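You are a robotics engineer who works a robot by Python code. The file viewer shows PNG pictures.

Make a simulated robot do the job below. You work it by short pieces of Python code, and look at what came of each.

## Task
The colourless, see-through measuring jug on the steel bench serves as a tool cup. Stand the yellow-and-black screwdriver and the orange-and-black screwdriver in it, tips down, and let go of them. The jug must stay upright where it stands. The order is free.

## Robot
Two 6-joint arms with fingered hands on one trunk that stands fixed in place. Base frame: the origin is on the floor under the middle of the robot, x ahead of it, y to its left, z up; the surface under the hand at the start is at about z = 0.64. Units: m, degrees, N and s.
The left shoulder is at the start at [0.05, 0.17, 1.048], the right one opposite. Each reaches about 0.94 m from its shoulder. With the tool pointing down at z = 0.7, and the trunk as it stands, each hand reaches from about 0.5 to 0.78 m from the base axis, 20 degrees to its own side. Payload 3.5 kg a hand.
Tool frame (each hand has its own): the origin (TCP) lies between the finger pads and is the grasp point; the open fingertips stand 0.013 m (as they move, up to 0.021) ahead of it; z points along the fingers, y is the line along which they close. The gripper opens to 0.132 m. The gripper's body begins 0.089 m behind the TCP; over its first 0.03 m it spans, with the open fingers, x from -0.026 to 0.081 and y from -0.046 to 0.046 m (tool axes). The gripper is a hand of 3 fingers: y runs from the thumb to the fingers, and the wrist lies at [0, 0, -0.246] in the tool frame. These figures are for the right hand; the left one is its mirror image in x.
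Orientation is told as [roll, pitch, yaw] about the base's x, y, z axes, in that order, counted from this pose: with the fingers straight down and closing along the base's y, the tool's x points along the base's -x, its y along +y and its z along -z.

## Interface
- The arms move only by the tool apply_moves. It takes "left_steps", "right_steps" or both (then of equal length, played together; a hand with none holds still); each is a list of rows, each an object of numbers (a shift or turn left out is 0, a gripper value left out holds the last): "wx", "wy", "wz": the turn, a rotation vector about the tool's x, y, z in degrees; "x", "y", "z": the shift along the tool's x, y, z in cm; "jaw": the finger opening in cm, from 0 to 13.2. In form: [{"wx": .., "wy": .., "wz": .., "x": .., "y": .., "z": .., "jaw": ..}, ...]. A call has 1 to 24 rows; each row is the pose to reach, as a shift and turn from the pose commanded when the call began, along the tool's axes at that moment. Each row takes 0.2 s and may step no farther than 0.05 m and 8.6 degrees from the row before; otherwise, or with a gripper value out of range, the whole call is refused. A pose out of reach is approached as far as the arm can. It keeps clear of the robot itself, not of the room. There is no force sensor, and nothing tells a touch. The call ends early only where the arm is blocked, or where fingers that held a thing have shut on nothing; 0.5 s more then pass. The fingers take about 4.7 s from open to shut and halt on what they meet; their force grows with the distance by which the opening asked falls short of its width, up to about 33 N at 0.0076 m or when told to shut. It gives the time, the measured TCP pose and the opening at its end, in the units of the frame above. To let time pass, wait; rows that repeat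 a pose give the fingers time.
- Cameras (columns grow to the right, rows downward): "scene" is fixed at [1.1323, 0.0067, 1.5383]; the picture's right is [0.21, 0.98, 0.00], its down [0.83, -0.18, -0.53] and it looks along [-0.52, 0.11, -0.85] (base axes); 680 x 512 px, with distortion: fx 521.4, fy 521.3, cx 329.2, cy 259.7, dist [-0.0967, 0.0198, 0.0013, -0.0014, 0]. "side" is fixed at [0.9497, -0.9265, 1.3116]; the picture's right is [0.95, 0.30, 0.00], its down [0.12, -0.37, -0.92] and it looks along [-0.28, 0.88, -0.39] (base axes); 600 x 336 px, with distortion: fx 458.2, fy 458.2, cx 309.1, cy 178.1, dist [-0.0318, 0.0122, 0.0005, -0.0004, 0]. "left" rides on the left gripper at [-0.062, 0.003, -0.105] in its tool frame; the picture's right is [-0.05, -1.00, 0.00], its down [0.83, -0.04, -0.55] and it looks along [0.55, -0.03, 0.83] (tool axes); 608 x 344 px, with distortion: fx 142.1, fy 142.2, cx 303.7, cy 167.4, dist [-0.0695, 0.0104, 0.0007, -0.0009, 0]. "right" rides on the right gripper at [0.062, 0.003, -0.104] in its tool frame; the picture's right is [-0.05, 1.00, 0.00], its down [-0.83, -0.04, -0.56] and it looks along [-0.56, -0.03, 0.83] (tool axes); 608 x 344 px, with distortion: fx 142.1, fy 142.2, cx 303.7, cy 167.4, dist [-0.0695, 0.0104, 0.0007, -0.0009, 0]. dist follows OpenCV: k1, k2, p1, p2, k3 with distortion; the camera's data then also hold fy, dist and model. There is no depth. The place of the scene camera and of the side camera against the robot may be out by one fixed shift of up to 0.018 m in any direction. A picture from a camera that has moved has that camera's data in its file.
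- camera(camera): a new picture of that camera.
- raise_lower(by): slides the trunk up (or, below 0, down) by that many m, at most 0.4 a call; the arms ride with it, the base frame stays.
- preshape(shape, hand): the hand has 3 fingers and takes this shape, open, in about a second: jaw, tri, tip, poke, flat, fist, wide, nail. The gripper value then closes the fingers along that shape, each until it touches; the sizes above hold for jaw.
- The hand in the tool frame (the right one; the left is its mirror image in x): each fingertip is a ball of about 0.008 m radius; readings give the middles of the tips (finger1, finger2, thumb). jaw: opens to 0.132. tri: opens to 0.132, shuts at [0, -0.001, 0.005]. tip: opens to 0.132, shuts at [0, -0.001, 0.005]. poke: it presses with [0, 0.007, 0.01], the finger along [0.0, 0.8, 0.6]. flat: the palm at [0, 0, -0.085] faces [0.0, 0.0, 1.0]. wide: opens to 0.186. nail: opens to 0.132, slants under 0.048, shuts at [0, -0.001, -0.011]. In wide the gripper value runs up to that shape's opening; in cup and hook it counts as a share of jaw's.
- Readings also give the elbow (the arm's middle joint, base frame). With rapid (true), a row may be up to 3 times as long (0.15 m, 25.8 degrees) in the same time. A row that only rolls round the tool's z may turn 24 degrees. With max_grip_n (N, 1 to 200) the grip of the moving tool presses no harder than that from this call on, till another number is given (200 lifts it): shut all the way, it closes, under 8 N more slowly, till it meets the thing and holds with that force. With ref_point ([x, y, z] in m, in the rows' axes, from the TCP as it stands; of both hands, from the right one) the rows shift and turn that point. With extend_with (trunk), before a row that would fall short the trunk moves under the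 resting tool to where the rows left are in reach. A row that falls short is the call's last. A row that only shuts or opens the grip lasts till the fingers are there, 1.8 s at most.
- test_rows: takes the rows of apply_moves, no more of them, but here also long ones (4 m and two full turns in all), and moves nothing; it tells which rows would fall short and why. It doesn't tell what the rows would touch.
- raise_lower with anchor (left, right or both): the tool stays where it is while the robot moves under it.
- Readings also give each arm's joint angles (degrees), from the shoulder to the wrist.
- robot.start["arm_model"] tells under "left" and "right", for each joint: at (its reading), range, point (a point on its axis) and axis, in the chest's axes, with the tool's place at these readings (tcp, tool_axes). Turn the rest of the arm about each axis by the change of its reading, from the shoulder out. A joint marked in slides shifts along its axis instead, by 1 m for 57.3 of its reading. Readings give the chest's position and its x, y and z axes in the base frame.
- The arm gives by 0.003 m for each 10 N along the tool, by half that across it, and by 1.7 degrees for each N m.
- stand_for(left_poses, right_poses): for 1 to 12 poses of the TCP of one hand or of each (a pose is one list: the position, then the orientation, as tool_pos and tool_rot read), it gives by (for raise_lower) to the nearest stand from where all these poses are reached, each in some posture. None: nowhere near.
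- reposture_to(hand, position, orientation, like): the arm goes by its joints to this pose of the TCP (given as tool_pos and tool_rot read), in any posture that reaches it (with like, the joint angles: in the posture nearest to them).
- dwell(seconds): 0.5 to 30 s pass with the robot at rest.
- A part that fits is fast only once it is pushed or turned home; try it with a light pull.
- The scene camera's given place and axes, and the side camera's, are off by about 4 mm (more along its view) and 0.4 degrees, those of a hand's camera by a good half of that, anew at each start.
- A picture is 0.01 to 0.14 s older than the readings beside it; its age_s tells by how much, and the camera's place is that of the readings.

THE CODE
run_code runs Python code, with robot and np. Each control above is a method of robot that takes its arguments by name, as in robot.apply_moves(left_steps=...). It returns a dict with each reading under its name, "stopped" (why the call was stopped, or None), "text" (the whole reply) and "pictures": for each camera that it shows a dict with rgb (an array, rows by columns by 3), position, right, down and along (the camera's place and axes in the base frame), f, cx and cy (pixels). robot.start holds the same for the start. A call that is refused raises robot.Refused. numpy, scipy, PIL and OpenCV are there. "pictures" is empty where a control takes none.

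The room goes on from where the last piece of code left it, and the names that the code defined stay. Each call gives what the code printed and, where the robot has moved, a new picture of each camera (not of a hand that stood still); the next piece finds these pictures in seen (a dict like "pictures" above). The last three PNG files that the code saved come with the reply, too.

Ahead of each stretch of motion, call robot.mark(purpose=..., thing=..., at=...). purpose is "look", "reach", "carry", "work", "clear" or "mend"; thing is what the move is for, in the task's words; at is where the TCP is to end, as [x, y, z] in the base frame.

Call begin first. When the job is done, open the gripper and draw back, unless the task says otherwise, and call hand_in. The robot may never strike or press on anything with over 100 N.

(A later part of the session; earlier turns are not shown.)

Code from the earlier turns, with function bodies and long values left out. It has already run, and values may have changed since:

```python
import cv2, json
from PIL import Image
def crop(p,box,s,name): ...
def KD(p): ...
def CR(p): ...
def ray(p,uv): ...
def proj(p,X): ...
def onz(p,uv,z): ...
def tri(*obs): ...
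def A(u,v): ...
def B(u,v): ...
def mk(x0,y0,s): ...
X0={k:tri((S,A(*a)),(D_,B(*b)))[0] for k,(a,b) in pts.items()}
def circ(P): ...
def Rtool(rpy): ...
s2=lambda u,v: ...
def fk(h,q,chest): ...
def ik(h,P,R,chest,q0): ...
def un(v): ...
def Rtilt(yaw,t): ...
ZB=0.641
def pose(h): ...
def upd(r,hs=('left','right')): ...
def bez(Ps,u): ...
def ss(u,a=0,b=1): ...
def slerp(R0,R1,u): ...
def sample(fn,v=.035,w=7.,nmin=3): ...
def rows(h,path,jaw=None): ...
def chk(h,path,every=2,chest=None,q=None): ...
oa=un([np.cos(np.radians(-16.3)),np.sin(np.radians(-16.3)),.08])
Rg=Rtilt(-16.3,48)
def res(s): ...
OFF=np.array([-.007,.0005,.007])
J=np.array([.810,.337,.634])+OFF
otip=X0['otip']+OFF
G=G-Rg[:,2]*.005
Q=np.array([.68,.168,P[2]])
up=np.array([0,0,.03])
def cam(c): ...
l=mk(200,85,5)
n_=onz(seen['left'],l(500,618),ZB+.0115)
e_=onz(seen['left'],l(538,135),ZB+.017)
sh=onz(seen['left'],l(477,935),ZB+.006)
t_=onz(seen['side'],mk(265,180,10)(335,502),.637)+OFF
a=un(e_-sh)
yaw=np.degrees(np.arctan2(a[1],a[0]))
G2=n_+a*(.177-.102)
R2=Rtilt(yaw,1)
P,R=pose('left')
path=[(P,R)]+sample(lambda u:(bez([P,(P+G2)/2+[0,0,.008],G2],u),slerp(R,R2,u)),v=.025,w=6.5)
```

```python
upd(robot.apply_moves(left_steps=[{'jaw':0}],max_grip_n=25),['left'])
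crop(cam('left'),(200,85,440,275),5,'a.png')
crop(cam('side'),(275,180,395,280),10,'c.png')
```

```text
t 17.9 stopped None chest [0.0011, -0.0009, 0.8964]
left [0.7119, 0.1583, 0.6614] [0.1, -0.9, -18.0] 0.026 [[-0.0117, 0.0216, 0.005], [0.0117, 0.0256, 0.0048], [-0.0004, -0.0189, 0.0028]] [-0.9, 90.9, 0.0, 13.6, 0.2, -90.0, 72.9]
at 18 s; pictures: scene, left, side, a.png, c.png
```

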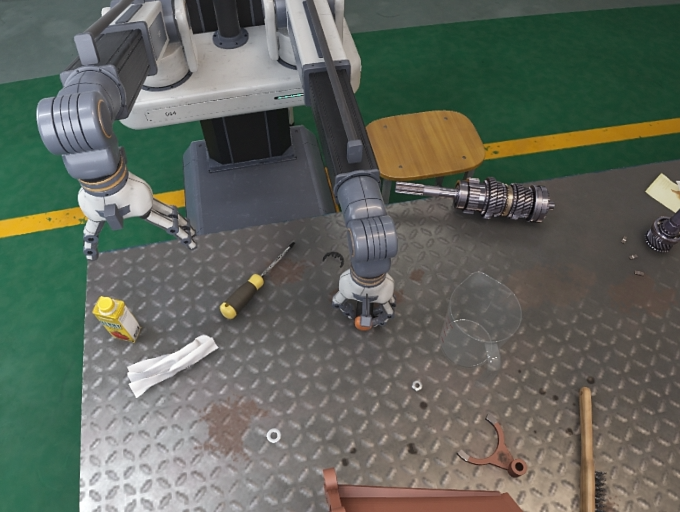

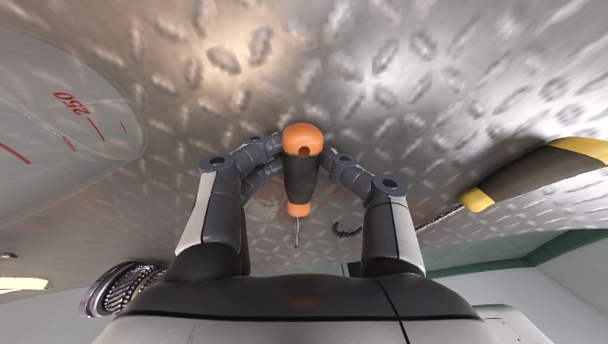

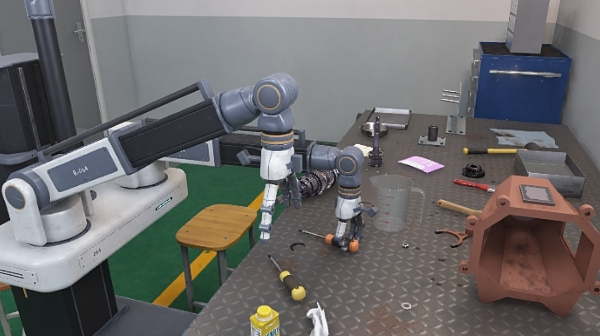

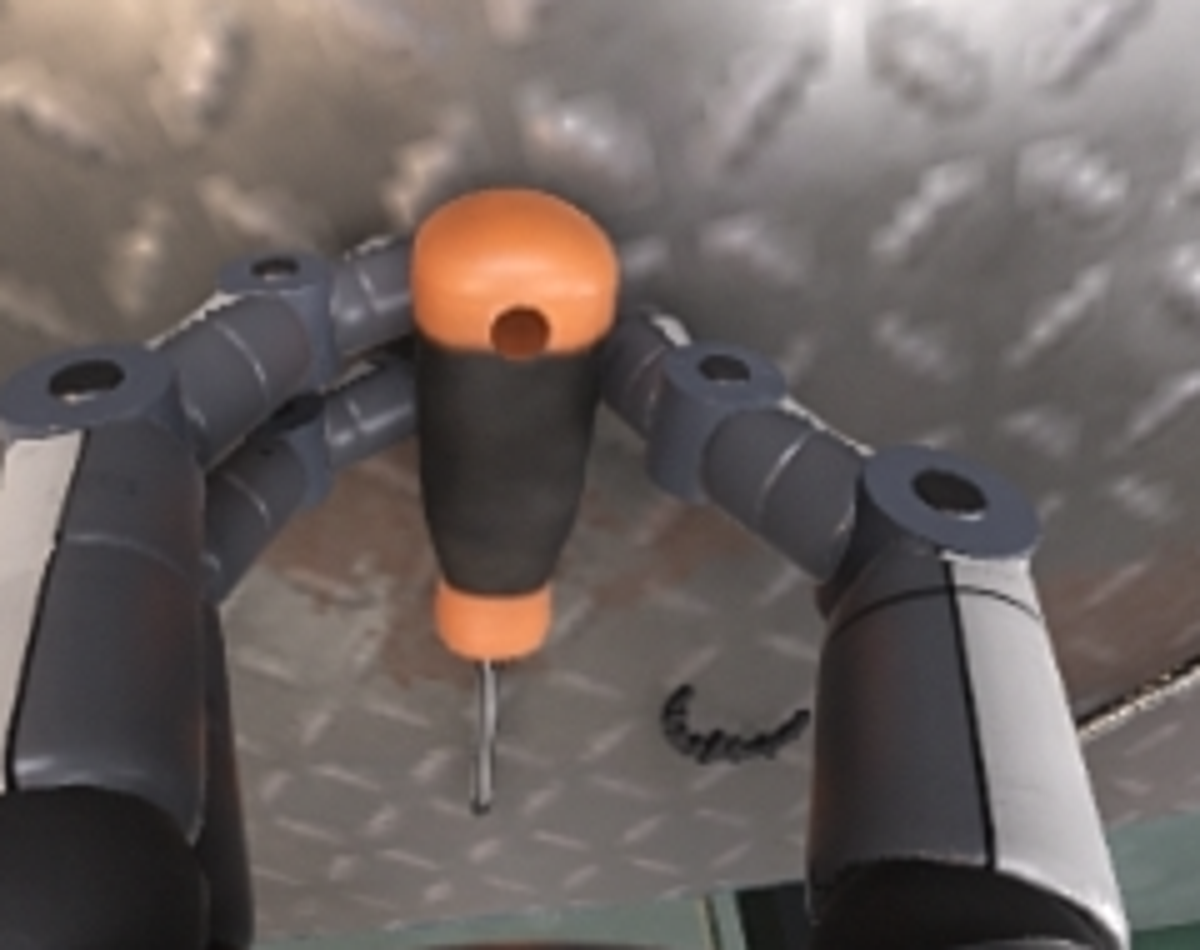

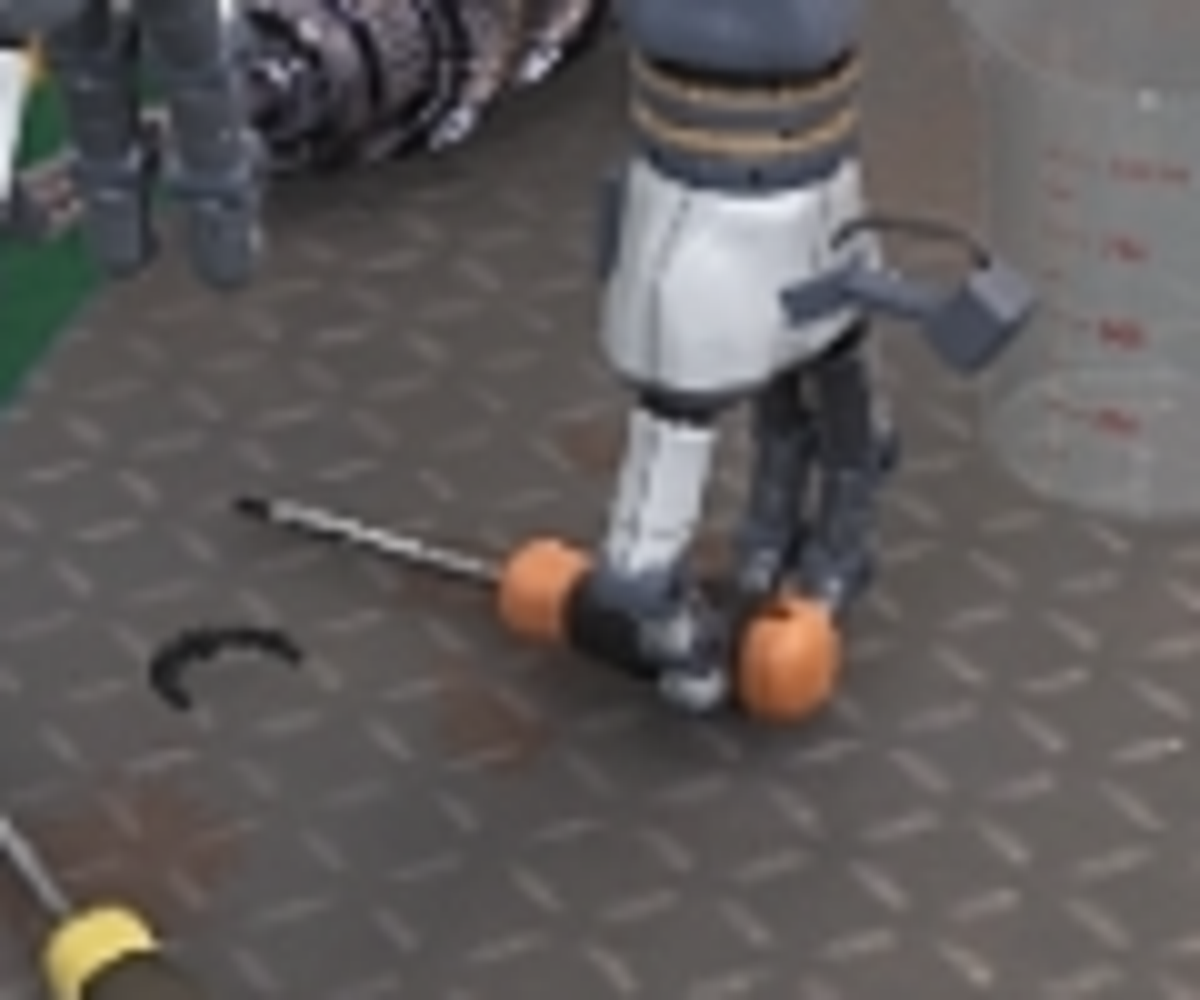

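```python
P,R=pose('left')
def sh_(p): q=dict(p);q['position']=np.array(p['position'])+OFF;return q
X,e=tri((seen['left'],l(481,814)),(sh_(seen['side']),mk(275,180,10)(238,502)));tipL=R.T@(X-P);print(X,e,tipL)
gripL=np.array([0,.002,.003])
HJ=.142
def rjug(th,h):
    d=(np.degrees(th)-169+180)%360-180
    return .0475+.0115*h/HJ+.014*np.exp(-(d/22)**2)*np.clip((h/HJ-.75)/.25,0,1)**2
th,hh=np.meshgrid(np.radians(np.arange(0,360,2)),np.linspace(0,HJ,60))
WALL=np.c_[(J[0]+rjug(th,hh)*np.cos(th)).ravel(),(J[1]+rjug(th,hh)*np.sin(th)).ravel(),(ZB+hh).ravel()]
from scipy.spatial import cKDTree
WT=cKDTree(WALL)
def handsph(jaw,camx):
    y=jaw/2+.008;o=[]
    for x,s in ((.012,1),(-.012,1),(0,-1)):
        ch=np.array([(x,s*y,.006,.008),(x,s*(y+.011),-.013,.0095),(x,s*(y*.55+.035),-.04,.011),(x,s*.028,-.085,.011)])
        for a,b in zip(ch,ch[1:]): o+=[a+(b-a)*u for u in np.linspace(0,1,7)]
    o+=[(0,yy,-.11,.03) for yy in(-.02,0,.02)]+[(camx*.068,0,-.108,.02),(camx*.045,0,-.11,.012),(-camx*.035,0,-.115,.022),(0,0,-.16,.04),(0,0,-.246,.06)]
    return np.array(o)
def sdsph(tip,d,L):
    s=np.linspace(0.002,L-.012,70);k=L/.203
    r=np.interp(s/k,[0,.105,.108,.125,.15,.19],[.003,.003,.012,.012,.016,.0165])*k
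    return np.c_[tip+np.outer(s,d),r]
def tow(sp,P,R): return np.c_[P+sp[:,:3]@R.T,sp[:,3]]
def cwall(sp): return (WT.query(sp[:,:3])[0]-sp[:,3]).min()-.001
def csph(a,b): return (np.linalg.norm(a[:,None,:3]-b[None,:,:3],axis=2)-a[:,None,3]-b[None,:,3]).min()
def dirv(az,th): az,th=np.radians([az,th]);return np.array([np.cos(az)*np.sin(th),np.sin(az)*np.sin(th),np.cos(th)])
def place(tipT,gripT,tipW,dW,head):
    dT=un(gripT-tipT);zT=un(np.array([0,0,1])-dT*dT[2])
    side=dirv(head+90,90);zW=un(np.cross(side,dW))
    R=np.c_[dW,zW,np.cross(dW,zW)]@np.c_[dT,zT,np.cross(dT,zT)].T
    return tipW-R@tipT,R
tipW=J+dirv(-11,90)*.036;tipW[2]=ZB+.004
for hd in(-11,-20,-30):
    for t in (20,23,26):
        Pf,Rf=place(tipL,gripL,tipW,dirv(169,t),hd)
        print(hd,t,Pf,round(cwall(tow(handsph(.05,-1),Pf,Rf)),4),round(cwall(sdsph(tipW,dirv(169,t),.203)),4))
Pf,Rf=place(tipL,gripL,tipW,dirv(169,23),-20)
tp=J+dirv(169,90)*.012;tp[2]=ZB+HJ+.025
Pp,Rp=place(tipL,gripL,tp,dirv(169,20),-20)
path=sample(lambda u:(bez([P,P+[0,0,.2],(Pp[0],Pp[1]-.14,Pp[2]+.015),Pp],u),slerp(R,Rp,ss(u,.02,1))),v=.032,w=6.5)
chk('left',path,4)
sdL=sdsph(tipL,un(gripL-tipL),.203)
for p,r in path: print(p+r@tipL,round(cwall(tow(sdL,p,r)),3))
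print(robot.test_rows(left_steps=rows('left',path+[(Pf,Rf)]))['text'])
```

```text
[0.5458 0.2168 0.6443] [0.0002, 0.0002] [0.1763 0.0043 0.0143]
-11 20 [0.7758 0.3407 0.8102] -0.0011 0.0086
-11 23 [0.7674 0.3424 0.8066] -0.0029 0.0087
-11 26 [0.7592 0.344  0.8027] -0.0048 0.0088
-20 20 [0.7757 0.3412 0.8101] 0.0006 0.0086
-20 23 [0.7673 0.3429 0.8065] -0.0016 0.0087
-20 26 [0.7591 0.3445 0.8026] -0.0033 0.0088
-30 20 [0.7756 0.3418 0.81  ] 0.0025 0.0086
-30 23 [0.7672 0.3434 0.8065] 0.0003 0.0087
-30 26 [0.759  0.345  0.8025] -0.0016 0.0088
0 [0.7119 0.1583 0.6715] [ -0.9  91.7   0.   13.7   0.2 -90.9  72.9]
4 [0.714  0.1663 0.7827] [  1.2 101.5   0.   11.8   4.  -89.8  70.8]
8 [0.7179 0.1866 0.8644] [  6.9 107.1   0.    7.7  15.5 -73.3  64.1]
12 [0.7218 0.214  0.917 ] [ 13.8 105.8   0.    4.5  35.7 -54.   49.2]
16 [0.7256 0.2555 0.9556] [ 20.7  98.7   0.    3.4  74.6 -41.6  15.7]
20 [0.7285 0.3403 0.9739] [ 28.9  91.    0.    5.8 110.  -50.2 -14.5]
21 [0.7285 0.3504 0.9731] [ 29.8  90.8   0.    6.1 110.1 -51.2 -14.5]
[0.5458 0.2169 0.6545] 0.13
[0.5461 0.2172 0.6737] 0.128
[0.5472 0.2185 0.6982] 0.124
[0.5498 0.2207 0.7172] 0.119
[0.5548 0.2236 0.7308] 0.113
[0.5622 0.2266 0.7387] 0.111
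[0.5714 0.2294 0.7428] 0.113
[0.5823 0.2319 0.7452] 0.114
[0.5948 0.2342 0.7467] 0.114
[0.6087 0.2365 0.748 ] 0.114
[0.6239 0.2388 0.7496] 0.11
[0.6402 0.2413 0.7518] 0.107
[0.6575 0.2441 0.7549] 0.101
[0.6755 0.2473 0.7591] 0.088
[0.6941 0.2513 0.7644] 0.074
[0.7131 0.2565 0.7711] 0.058
[0.7322 0.2632 0.779 ] 0.04
[0.7512 0.2727 0.7882] 0.021
[0.77   0.287  0.7983] 0.013
[0.786  0.311  0.8071] 0.034
[0.7907 0.3299 0.8086] 0.048
[0.7912 0.3398 0.808 ] 0.053
every row is in reach
left fingertips at the last pose, as now bent (base frame): [[0.775, 0.362, 0.819], [0.784, 0.364, 0.796], [0.764, 0.324, 0.805]]
at 18 s; pictures: scene, side
```

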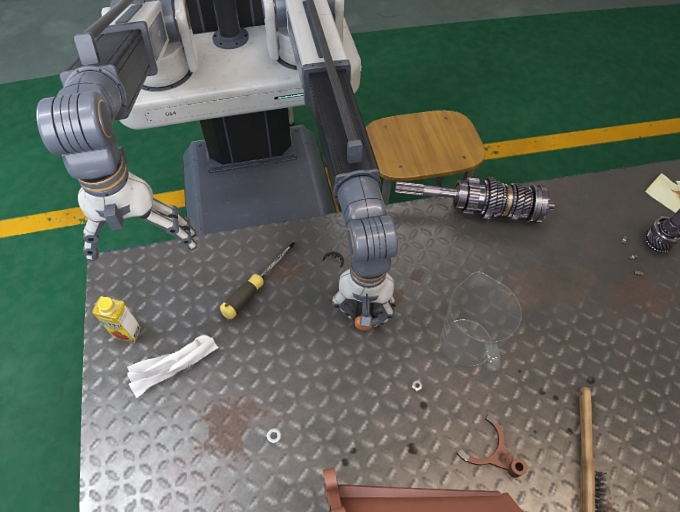

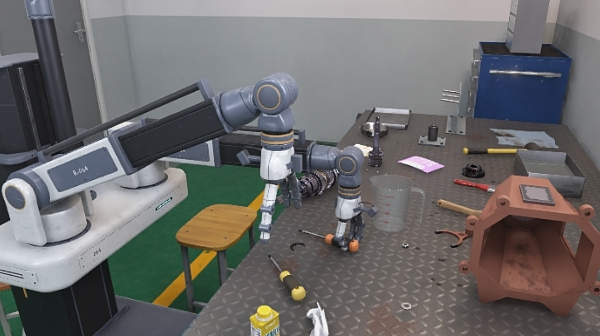

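```python
tipR=np.array([.186,0,.0145]);gripR=np.array([0,0,.003])
hsR=handsph(.05,1);hsL=handsph(.05,-1)
def best2(first,tipR,gripR,ths=(18,),heads=(25,35,45,55),L=.213):
    out=[]
    for az in range(-180,180,15):
      for t in ths:
        d=dirv(az,t)
        for al,la in[(.035,0),(.03,.018),(.03,-.018),(.02,.028),(.02,-.028),(.02,0),(.01,.015),(.01,-.015),(.005,.03),(.005,-.03)]:
            tw=J-dirv(az,90)*al+dirv(az+90,90)*la;tw[2]=ZB+.004
            sd=sdsph(tw,d,L);c1=cwall(sd);c2=csph(sd,first)
            if min(c1,c2)<.004: continue
            for hd in heads:
                p,r=place(tipR,gripR,tw,d,hd);h=tow(hsR,p,r)
                c3=cwall(h);c4=csph(h,first)
                w=p+d*.17-r[:,2]*.246;w2=p-r[:,2]*.246
                re=max(np.linalg.norm(w-[.05,-.171,.897]),np.linalg.norm(w2-[.05,-.171,.897]))
                if re<.695: out.append((round(min(c1+.004,c2,c3,c4),4),az,t,al,la,hd,np.round([c1,c2,c3,c4,re],4).tolist()))
    return sorted(out,reverse=True)
for az1 in(-40,-11,15,40,65,90):
    t1=J-dirv(az1,90)*.043;t1[2]=ZB+.004
    first=sdsph(t1,dirv(az1,31),.203)
    print(az1,round(cwall(first),4))
    tw=J-dirv(az1,90)*.036;tw[2]=ZB+.004
    print('  left',[(hd,round(cwall(tow(hsL,*place(tipL,gripL,tw,dirv(az1,22),hd))),4)) for hd in(az1-30,az1-15,az1,az1+15,az1+30)])
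    for o in best2(first,tipR,gripR)[:4]: print('   ',o)
```

```text
-40 -0.0009
  left [(-70, np.float64(0.0036)), (-55, np.float64(0.0084)), (-40, np.float64(0.0131)), (-25, np.float64(0.0137)), (-10, np.float64(0.01))]
    (np.float64(0.012), 105, 18, 0.02, 0.028, 45, [0.008, 0.0182, 0.0139, 0.044, 0.6889])
    (np.float64(0.012), 105, 18, 0.02, 0.028, 35, [0.008, 0.0182, 0.0135, 0.048, 0.6851])
    (np.float64(0.012), 105, 18, 0.02, 0.028, 25, [0.008, 0.0182, 0.0126, 0.0504, 0.6918])
    (np.float64(0.0118), -165, 18, 0.02, -0.028, 55, [0.0078, 0.0142, 0.0133, 0.0384, 0.6651])
-11 -0.0009
  left [(-41, np.float64(0.0036)), (-26, np.float64(0.0084)), (-11, np.float64(0.0131)), (4, np.float64(0.0137)), (19, np.float64(0.01))]
    (np.float64(0.0137), -135, 18, 0.02, -0.028, 55, [0.0097, 0.0139, 0.0153, 0.0479, 0.6582])
    (np.float64(0.0137), -135, 18, 0.02, -0.028, 45, [0.0097, 0.0139, 0.0165, 0.0506, 0.6449])
    (np.float64(0.0137), -135, 18, 0.02, -0.028, 35, [0.0097, 0.0139, 0.0181, 0.054, 0.6398])
    (np.float64(0.0137), -135, 18, 0.02, -0.028, 25, [0.0097, 0.0139, 0.0199, 0.0579, 0.6434])
15 -0.0009
  left [(-15, np.float64(0.0036)), (0, np.float64(0.0084)), (15, np.float64(0.0131)), (30, np.float64(0.0137)), (45, np.float64(0.01))]
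    (np.float64(0.0137), -135, 18, 0.02, -0.028, 55, [0.0097, 0.019, 0.0153, 0.0539, 0.6582])
    (np.float64(0.0137), -135, 18, 0.02, -0.028, 45, [0.0097, 0.019, 0.0165, 0.0572, 0.6449])
    (np.float64(0.0137), -135, 18, 0.02, -0.028, 35, [0.0097, 0.019, 0.0181, 0.0609, 0.6398])
    (np.float64(0.0137), -135, 18, 0.02, -0.028, 25, [0.0097, 0.019, 0.0199, 0.0647, 0.6434])
40 -0.0009
  left [(10, np.float64(0.0036)), (25, np.float64(0.0084)), (40, np.float64(0.0131)), (55, np.float64(0.0137)), (70, np.float64(0.01))]
    (np.float64(0.0137), -135, 18, 0.02, -0.028, 55, [0.0097, 0.019, 0.0153, 0.0567, 0.6582])
    (np.float64(0.0137), -135, 18, 0.02, -0.028, 45, [0.0097, 0.019, 0.0165, 0.0603, 0.6449])
    (np.float64(0.0137), -135, 18, 0.02, -0.028, 35, [0.0097, 0.019, 0.0181, 0.064, 0.6398])
    (np.float64(0.0137), -135, 18, 0.02, -0.028, 25, [0.0097, 0.019, 0.0199, 0.0676, 0.6434])
65 -0.0009
  left [(35, np.float64(0.0037)), (50, np.float64(0.0084)), (65, np.float64(0.0132)), (80, np.float64(0.0137)), (95, np.float64(0.01))]
    (np.float64(0.0137), -135, 18, 0.02, -0.028, 55, [0.0097, 0.0147, 0.0153, 0.0568, 0.6582])
    (np.float64(0.0137), -135, 18, 0.02, -0.028, 45, [0.0097, 0.0147, 0.0165, 0.0604, 0.6449])
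    (np.float64(0.0137), -135, 18, 0.02, -0.028, 35, [0.0097, 0.0147, 0.0181, 0.0604, 0.6398])
    (np.float64(0.0137), -135, 18, 0.02, -0.028, 25, [0.0097, 0.0147, 0.0199, 0.0561, 0.6434])
90 -0.0009
  left [(60, np.float64(0.0044)), (75, np.float64(0.0089)), (90, np.float64(0.0143)), (105, np.float64(0.0137)), (120, np.float64(0.01))]
    (np.float64(0.0106), 120, 18, 0.02, 0.028, 55, [0.0097, 0.0112, 0.0106, 0.0331, 0.6713])
    (np.float64(0.0105), -150, 18, 0.01, -0.015, 55, [0.0068, 0.0105, 0.0131, 0.0547, 0.6515])
    (np.float64(0.0105), -150, 18, 0.01, -0.015, 45, [0.0068, 0.0105, 0.0138, 0.0503, 0.6396])
    (np.float64(0.0105), -150, 18, 0.01, -0.015, 35, [0.0068, 0.0105, 0.0149, 0.0457, 0.6361])
at 18 s; pictures: none, as the robot has not moved
```

```python
AZ,HD=10,20
tipW=J-dirv(AZ,90)*.036;tipW[2]=ZB+.004
for t in(22,25,27): print(t,cwall(tow(hsL,*place(tipL,gripL,tipW,dirv(AZ,t),HD))),cwall(sdsph(tipW,dirv(AZ,t),.203)))
Pf,Rf=place(tipL,gripL,tipW,dirv(AZ,24),HD)
tp=J+dirv(AZ,90)*.012;tp[2]=ZB+HJ+.025
Pp,Rp=place(tipL,gripL,tp,dirv(AZ,24),HD)
P,R=pose('left')
path=sample(lambda u:(bez([P,P+[0,0,.22],Pp+[-.09,-.11,.04],Pp],u),slerp(R,Rp,ss(u,.02,1))),v=.032,w=6.5)
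chk('left',path+[(Pf,Rf)],4)
cl=[round(cwall(tow(sdL,p,r)),3) for p,r in path];print(cl,[round((p+r@tipL)[2],3) for p,r in path])
t=robot.test_rows(left_steps=rows('left',path+[(Pf,Rf)]))['text'];print(t)
if min(cl)>.018 and 'every row is in reach' in t:
    robot.mark(purpose='carry',thing='orange-and-black screwdriver',at=Pf.round(4).tolist())
    upd(robot.apply_moves(left_steps=rows('left',path)),['left'])
    crop(cam('left'),(220,110,390,290),6,'a.png')
    crop(cam('scene'),(420,230,620,400),6,'b.png')
    crop(cam('side'),(340,80,460,240),7,'c.png')
```

```text
22 0.015096502188637114 0.008681825879206854
25 0.009802537822509411 0.008774194522675343
27 0.005846526921815086 0.004792117642644864
0 [0.712  0.1584 0.6718] [ -0.9  91.8   0.   13.7   0.2 -90.9  72.9]
4 [0.7217 0.1682 0.7852] [ -0.2 101.6   0.   13.5  -0.3 -94.9  75.1]
8 [0.7549 0.2027 0.8961] [  1.6 110.1   0.   12.4  -3.3 -84.   83. ]
12 [0.8059 0.2584 0.9624] [  3.9 111.4   0.   11.6  -9.8 -63.6  94.2]
16 [0.8773 0.3415 0.9732] [  8.8 106.7   0.   13.6 -14.2 -45.6 101.9]
18 [0.8365 0.3409 0.8077] [  9.4  92.2   0.    9.7 -18.8 -31.4 107.8]
[np.float64(0.13), np.float64(0.127), np.float64(0.122), np.float64(0.116), np.float64(0.107), np.float64(0.104), np.float64(0.106), np.float64(0.11), np.float64(0.114), np.float64(0.115), np.float64(0.113), np.float64(0.1), np.float64(0.078), np.float64(0.051), np.float64(0.035), np.float64(0.046), np.float64(0.055), np.float64(0.049)] [np.float64(0.655), np.float64(0.675), np.float64(0.703), np.float64(0.729), np.float64(0.751), np.float64(0.77), np.float64(0.786), np.float64(0.799), np.float64(0.808), np.float64(0.814), np.float64(0.818), np.float64(0.821), np.float64(0.822), np.float64(0.822), np.float64(0.82), np.float64(0.815), np.float64(0.811), np.float64(0.808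)]
every row is in reach
left fingertips at the last pose, as now bent (base frame): [[0.839, 0.364, 0.816], [0.827, 0.365, 0.794], [0.845, 0.324, 0.804]]
t 22.0 stopped None chest [0.0011, -0.0008, 0.8964]
left [0.884, 0.3488, 0.9699] [6.8, -62.5, 12.6] 0.0262 [[-0.0117, 0.0216, 0.005], [0.0128, 0.0242, 0.0051], [-0.0003, -0.0199, 0.0042]] [9.4, 106.3, 0.0, 13.9, -13.7, -44.9, 101.3]
at 22 s; pictures: scene, left, side, a.png, b.png, c.png
```

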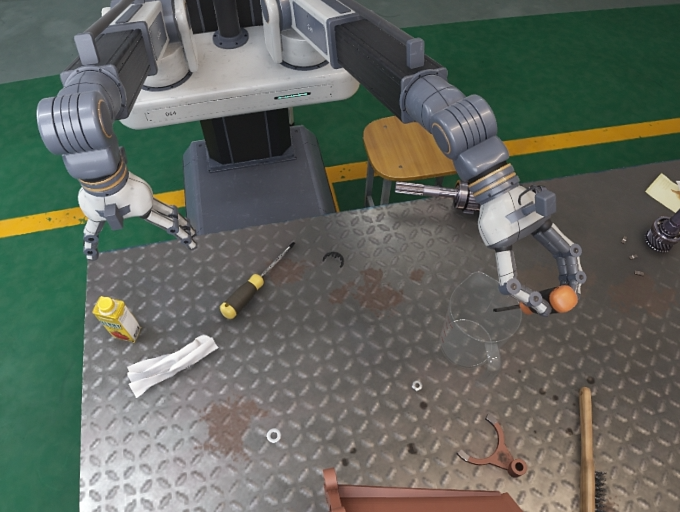

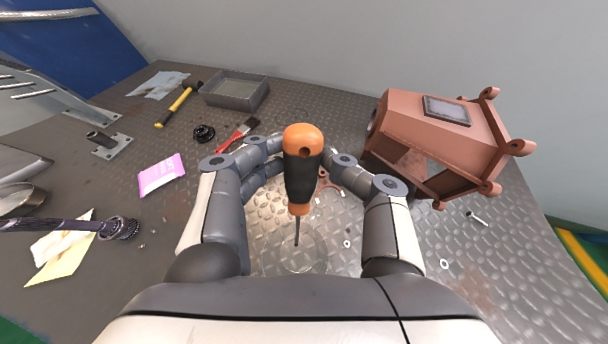

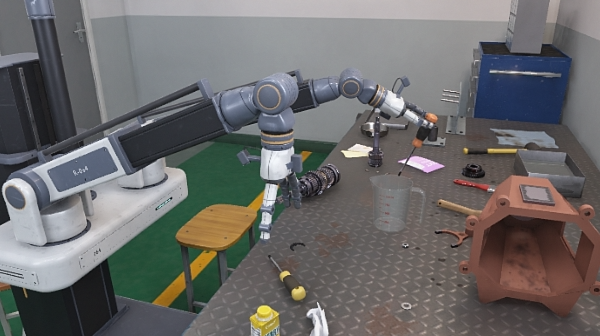

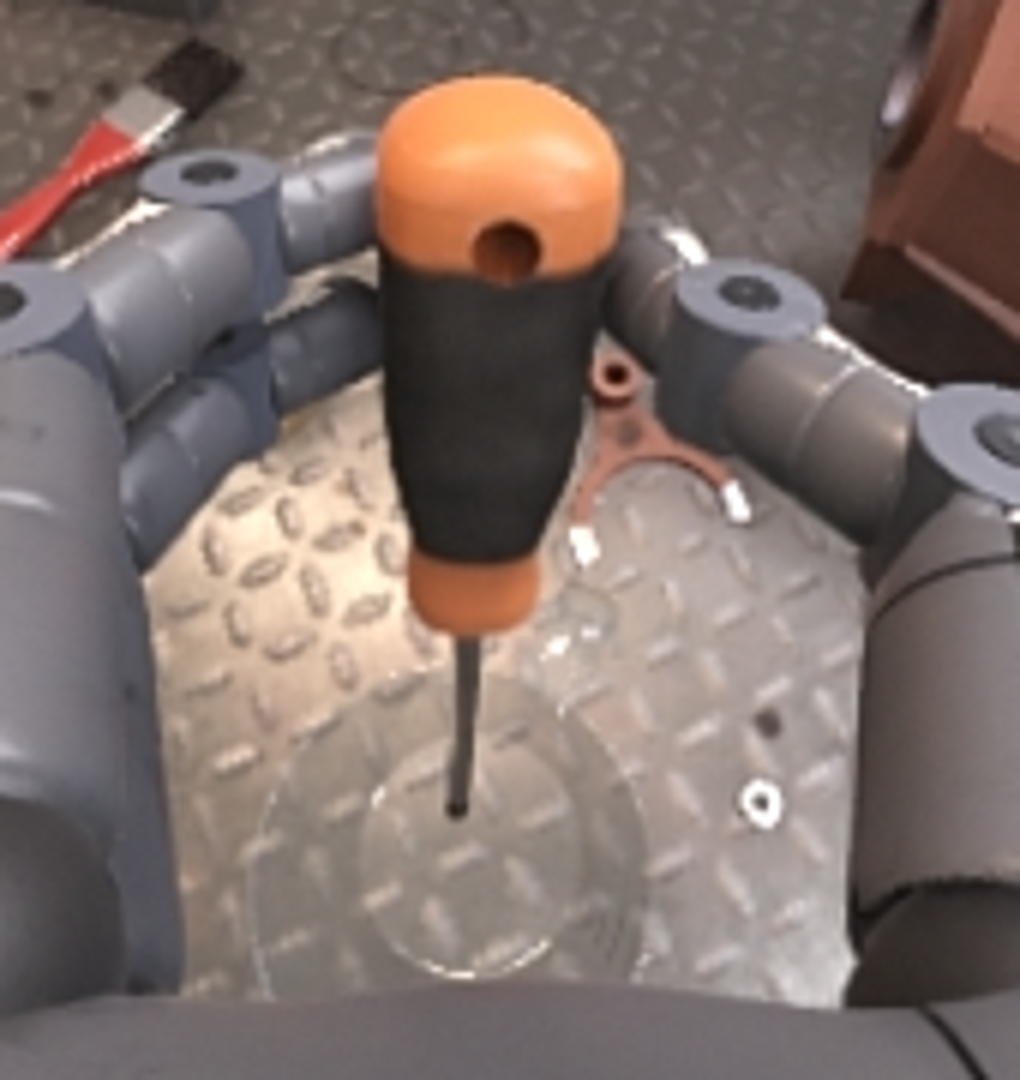

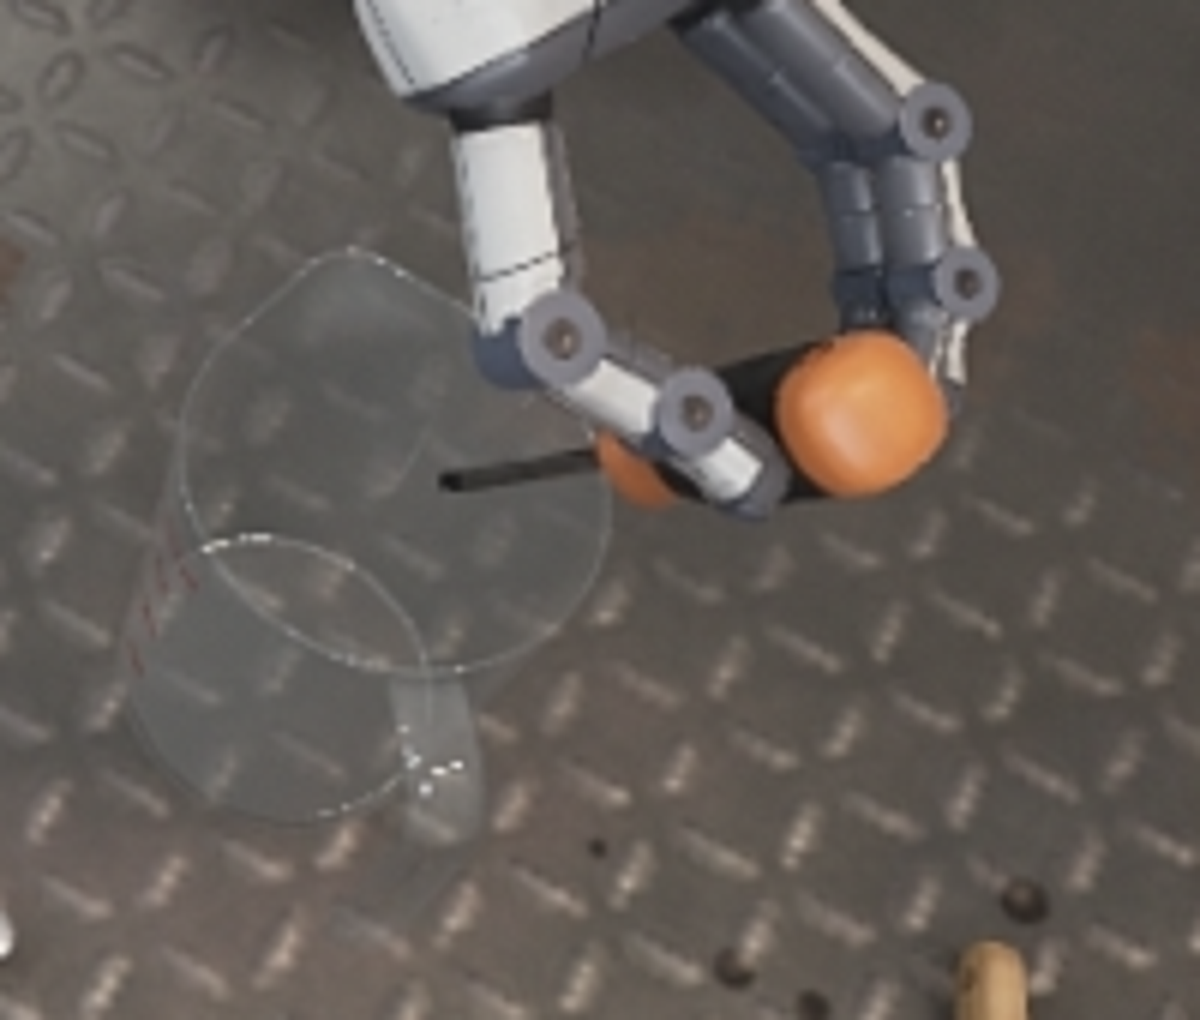

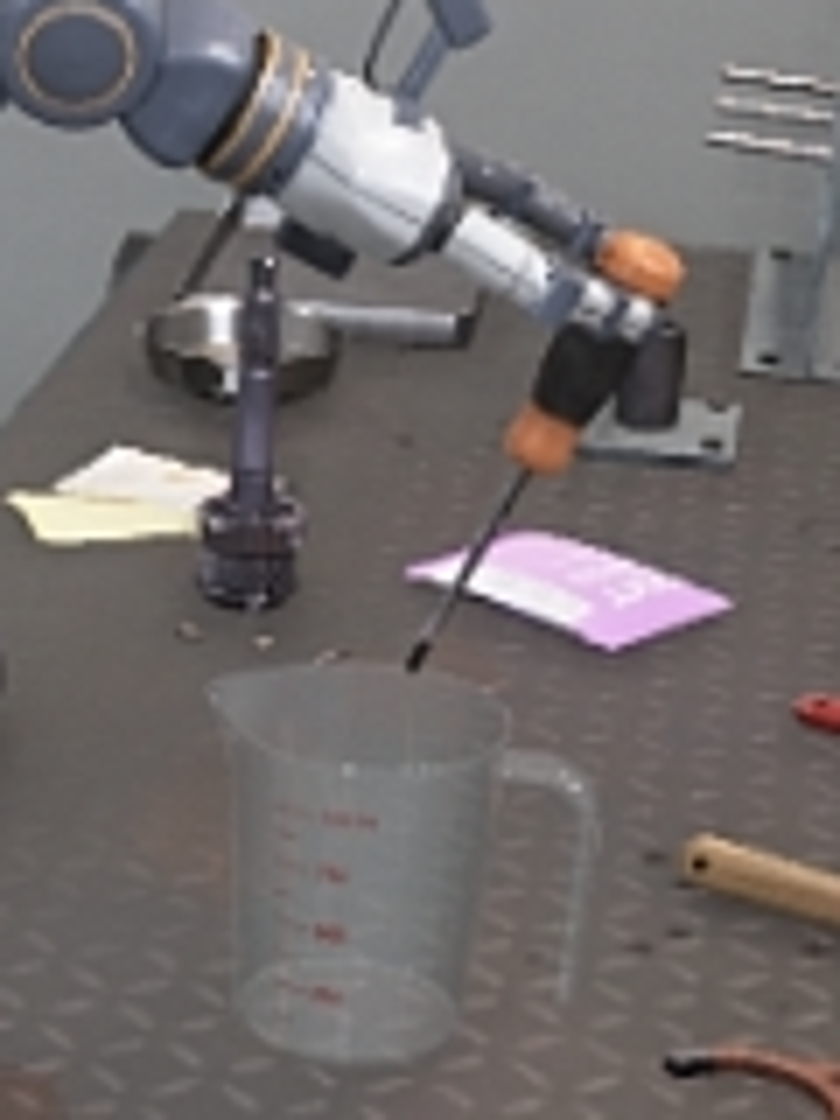

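```python
P,R=pose('left')
X,e=tri((sh_(seen['scene']),mk(420,230,6)(440,482)),(sh_(seen['side']),mk(340,80,7)(411,671)));print(X,e,P+R@tipL)
def overlay(p,box,s,name,pts):
    im=np.array(Image.fromarray(p['rgb']).crop(box).resize(((box[2]-box[0])*s,(box[3]-box[1])*s),Image.BICUBIC))
    for u in proj(p,pts): cv2.circle(im,tuple(int(round(x)) for x in (u+.5-box[:2])*s-.5),2,(255,0,0),-1)
    Image.fromarray(im).save(name)
ring=np.r_[WALL[:180:5],WALL[-180::5]]
overlay(seen['left'],(250,200,350,290),9,'a.png',ring)
overlay(sh_(seen['side']),(355,160,435,240),11,'c.png',ring)
```

```text
[0.8169 0.3395 0.8061] [0.001, 0.001] [0.8151 0.3395 0.8072]
at 22 s; pictures: a.png, c.png
```

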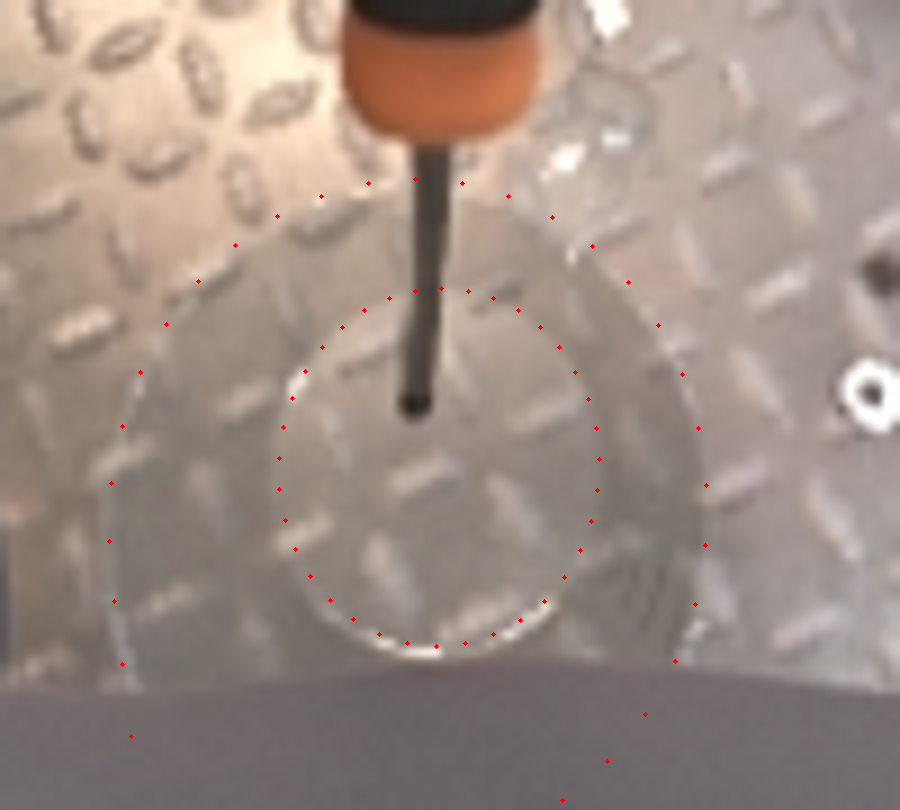

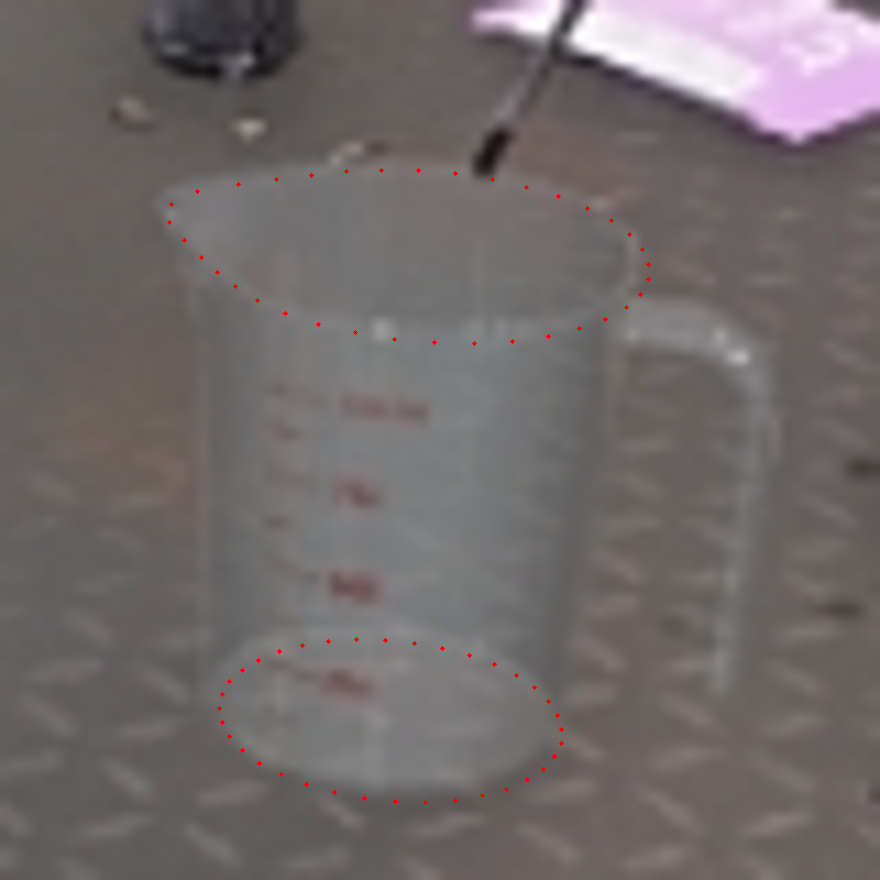

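```python
tipW=J-dirv(AZ,90)*.038;tipW[2]=ZB+.0055
Pf,Rf=place(tipL,gripL,tipW,dirv(AZ,24.5),HD)
robot.mark(purpose='carry',thing='orange-and-black screwdriver',at=Pf.round(4).tolist())
P,R=pose('left')
us=[.05,.15,.29,.44,.59,.73,.84,.92,.97,1]
path=[(P+(Pf-P)*u,slerp(R,Rf,u)) for u in us]
upd(robot.apply_moves(left_steps=rows('left',path)),['left'])
P,R=pose('left');print(P+R@tipL,tipW)
crop(cam('left'),(200,110,410,290),6,'a.png')
crop(cam('scene'),(420,250,550,390),8,'b.png')
crop(cam('side'),(350,140,440,240),10,'c.png')
```

```text
t 24.3 stopped None chest [0.0011, -0.0008, 0.8964]
left [0.8371, 0.3411, 0.8086] [6.4, -61.8, 12.9] 0.0262 [[-0.0124, 0.02, 0.0047], [0.0128, 0.0242, 0.0051], [-0.0003, -0.0199, 0.0042]] [9.4, 92.6, 0.0, 9.7, -18.1, -32.2, 107.2]
[0.7664 0.3309 0.6467] [0.7656 0.3309 0.6465]
at 24 s; pictures: scene, left, side, a.png, b.png, c.png
```

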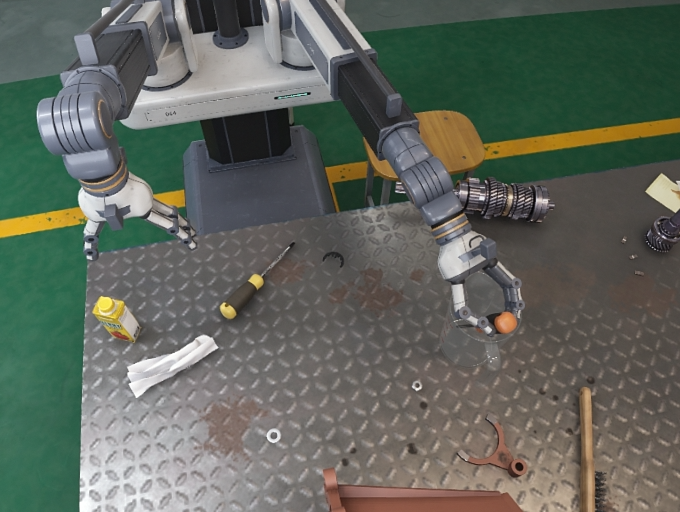

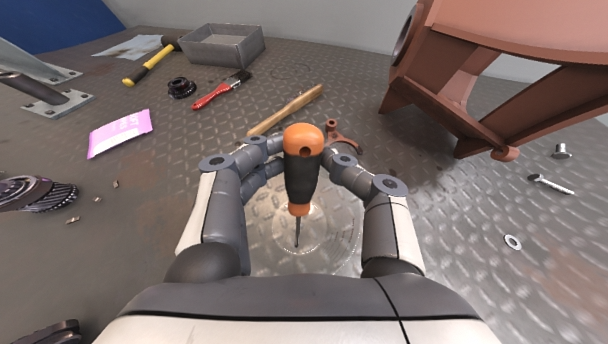

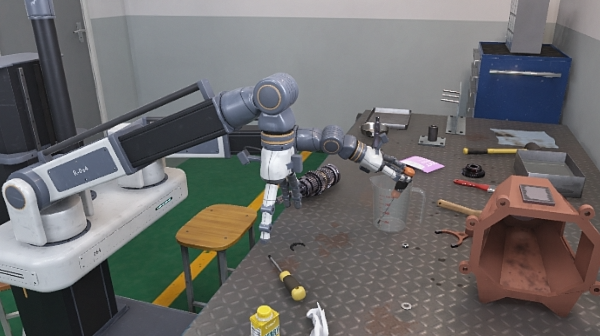

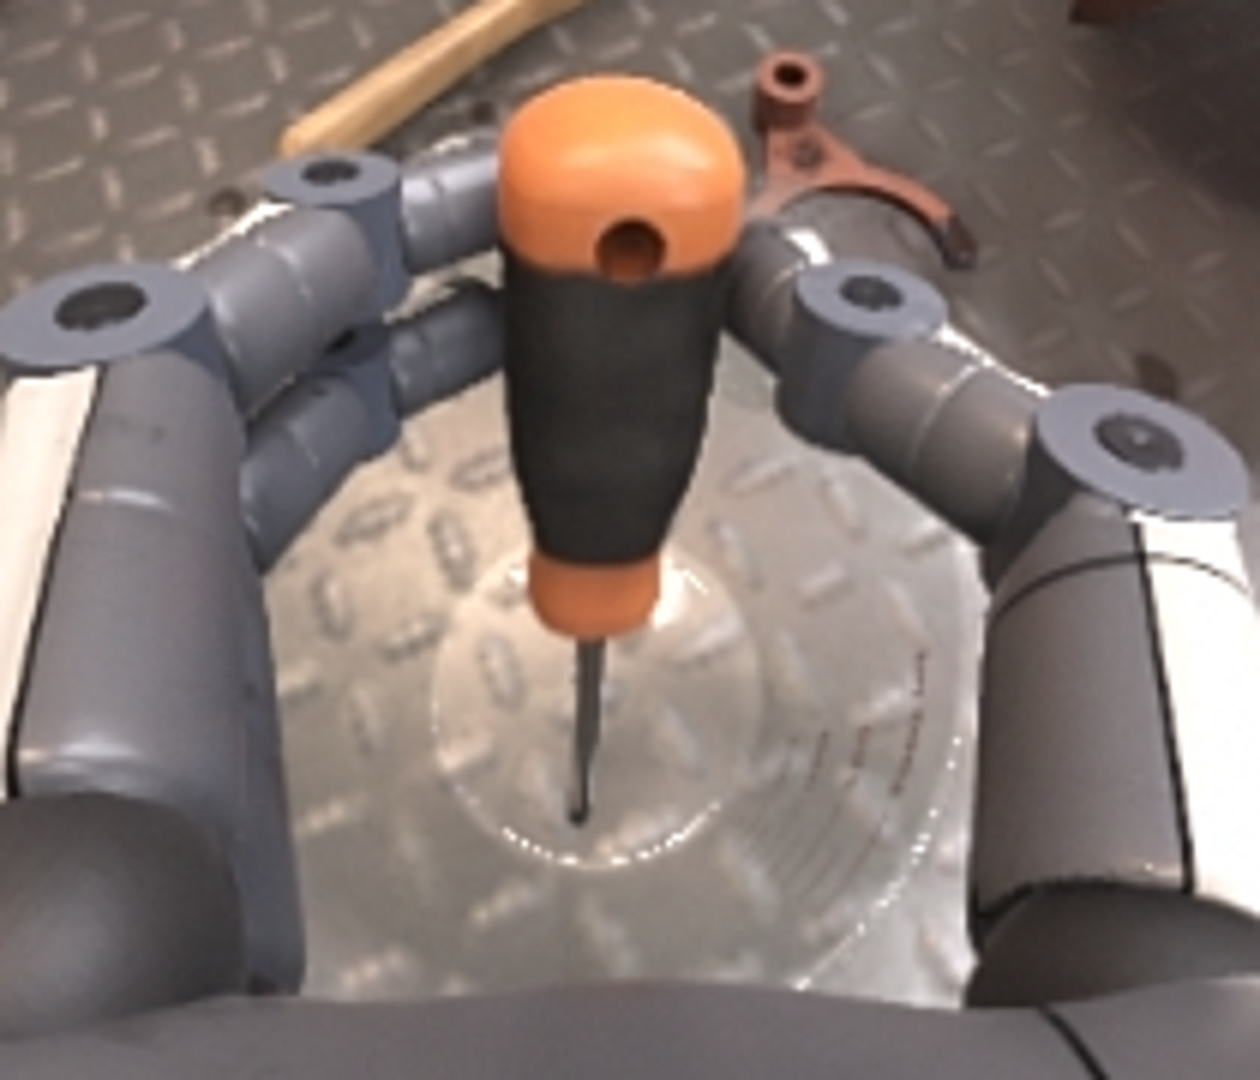

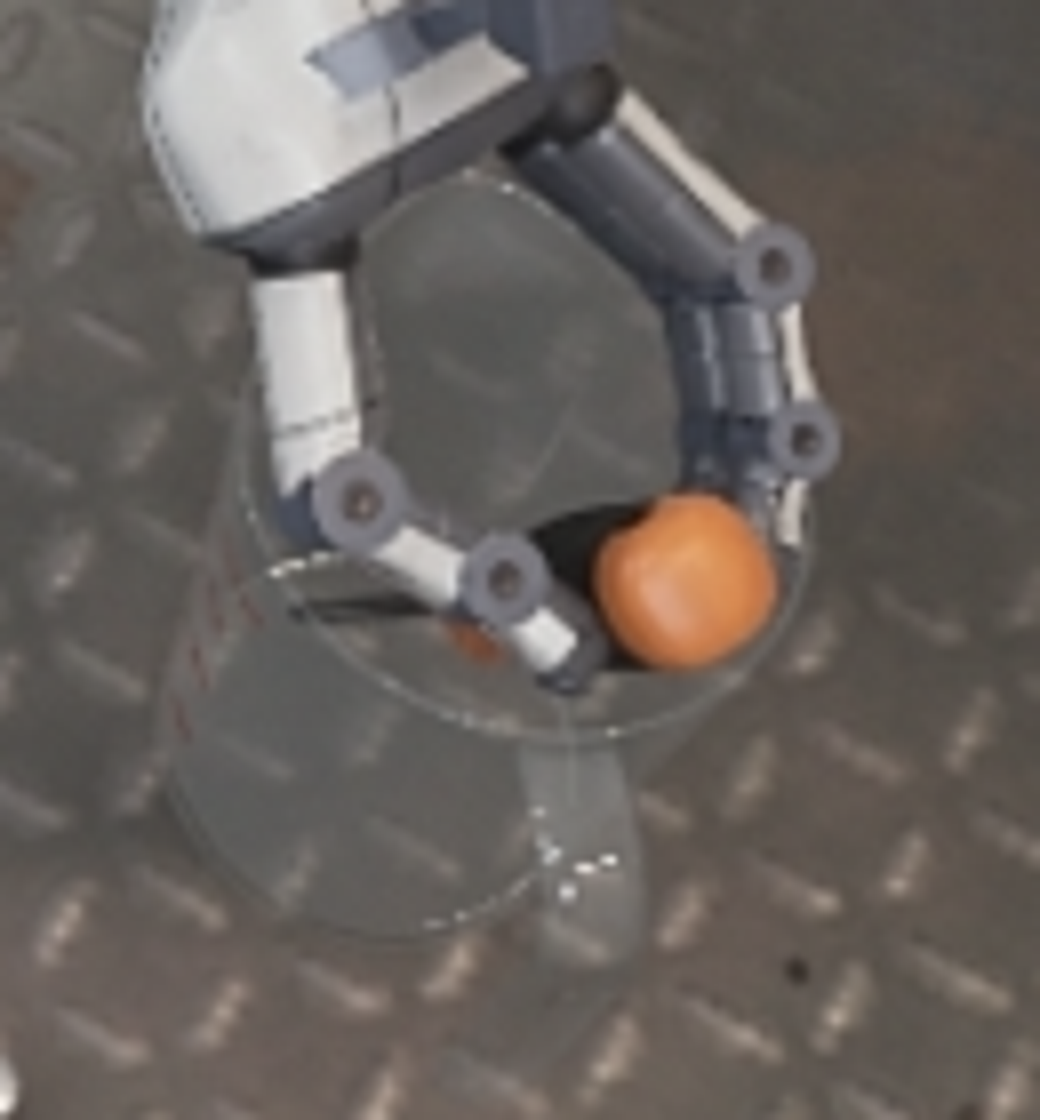

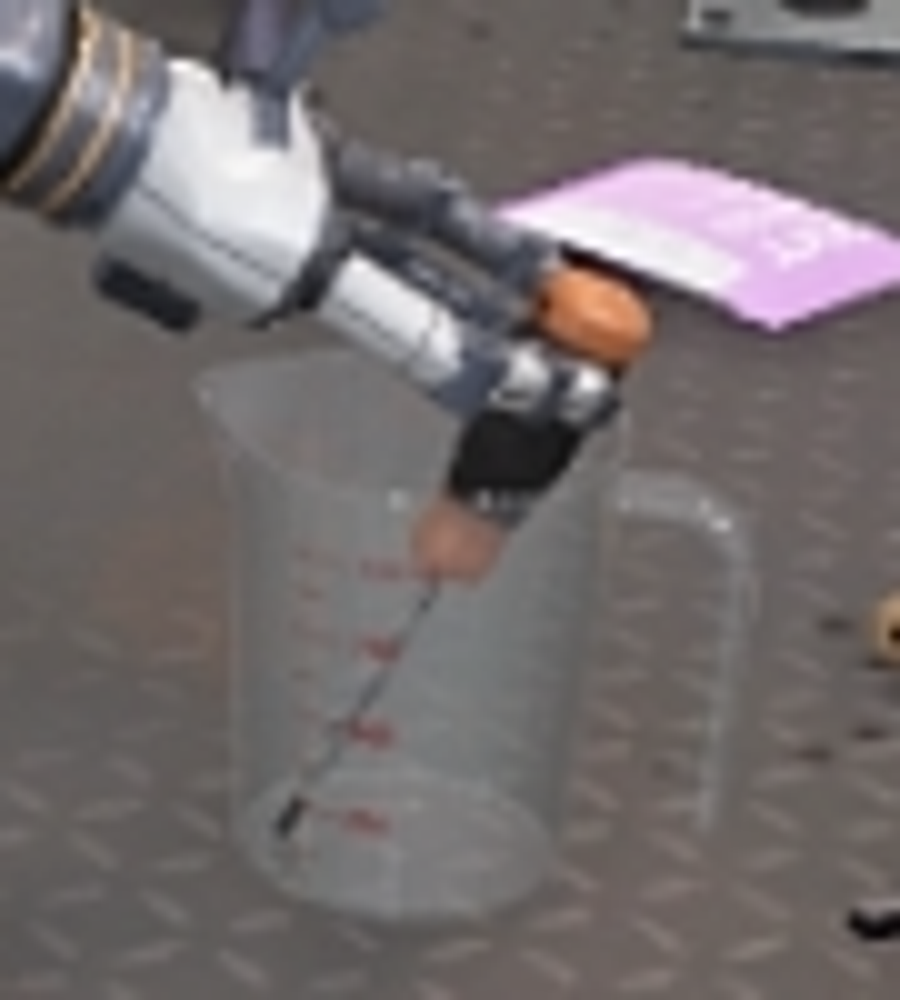

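```python
P,R=pose('left')
park=np.array([.66,.49,.93]);Rk=Rtilt(25,58)
robot.mark(purpose='clear',thing='orange-and-black screwdriver',at=park.tolist())
path=[(P,R)]+sample(lambda u:(bez([P,P-R[:,2]*.13+[0,0,.03],park],u),slerp(R,Rk,ss(u,.2,1))),v=.032)
print([round(cwall(tow(hsL,p,r)),3) for p,r in path]);chk('left',path,4)
upd(robot.apply_moves(left_steps=rows('left',path,5.0)),['left'])
crop(cam('scene'),(420,250,550,390),8,'b.png')
crop(cam('side'),(350,140,440,240),10,'c.png')
crop(cam('right'),(310,15,470,135),8,'a.png')
```

```text
[np.float64(0.012), np.float64(0.019), np.float64(0.034), np.float64(0.046), np.float64(0.059), np.float64(0.076), np.float64(0.096), np.float64(0.107), np.float64(0.12), np.float64(0.136), np.float64(0.155), np.float64(0.168), np.float64(0.175)]
0 [0.8371 0.3411 0.8086] [  9.5  92.6   0.    9.8 -17.8 -32.3 106.9]
4 [0.7696 0.34   0.8625] [ 10.4  98.8   0.    6.4 -14.4 -38.4 103. ]
8 [0.6957 0.4123 0.9118] [ 19.2 106.4   0.    4.6  -5.5 -47.8  95.4]
12 [0.66 0.49 0.93] [ 28.9 108.7   0.    5.    4.3 -50.9  85.2]
t 28.3 stopped None chest [0.0009, -0.0006, 0.8964]
left [0.6581, 0.4908, 0.9293] [0.3, -58.2, 24.4] 0.0501 [[-0.0127, 0.0313, 0.0045], [0.0124, 0.0325, 0.0047], [0.0002, -0.0336, 0.004]] [29.1, 108.8, 0.0, 4.9, 4.8, -50.7, 84.5]
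at 28 s; pictures: scene, left, side, b.png, c.png, a.png
```

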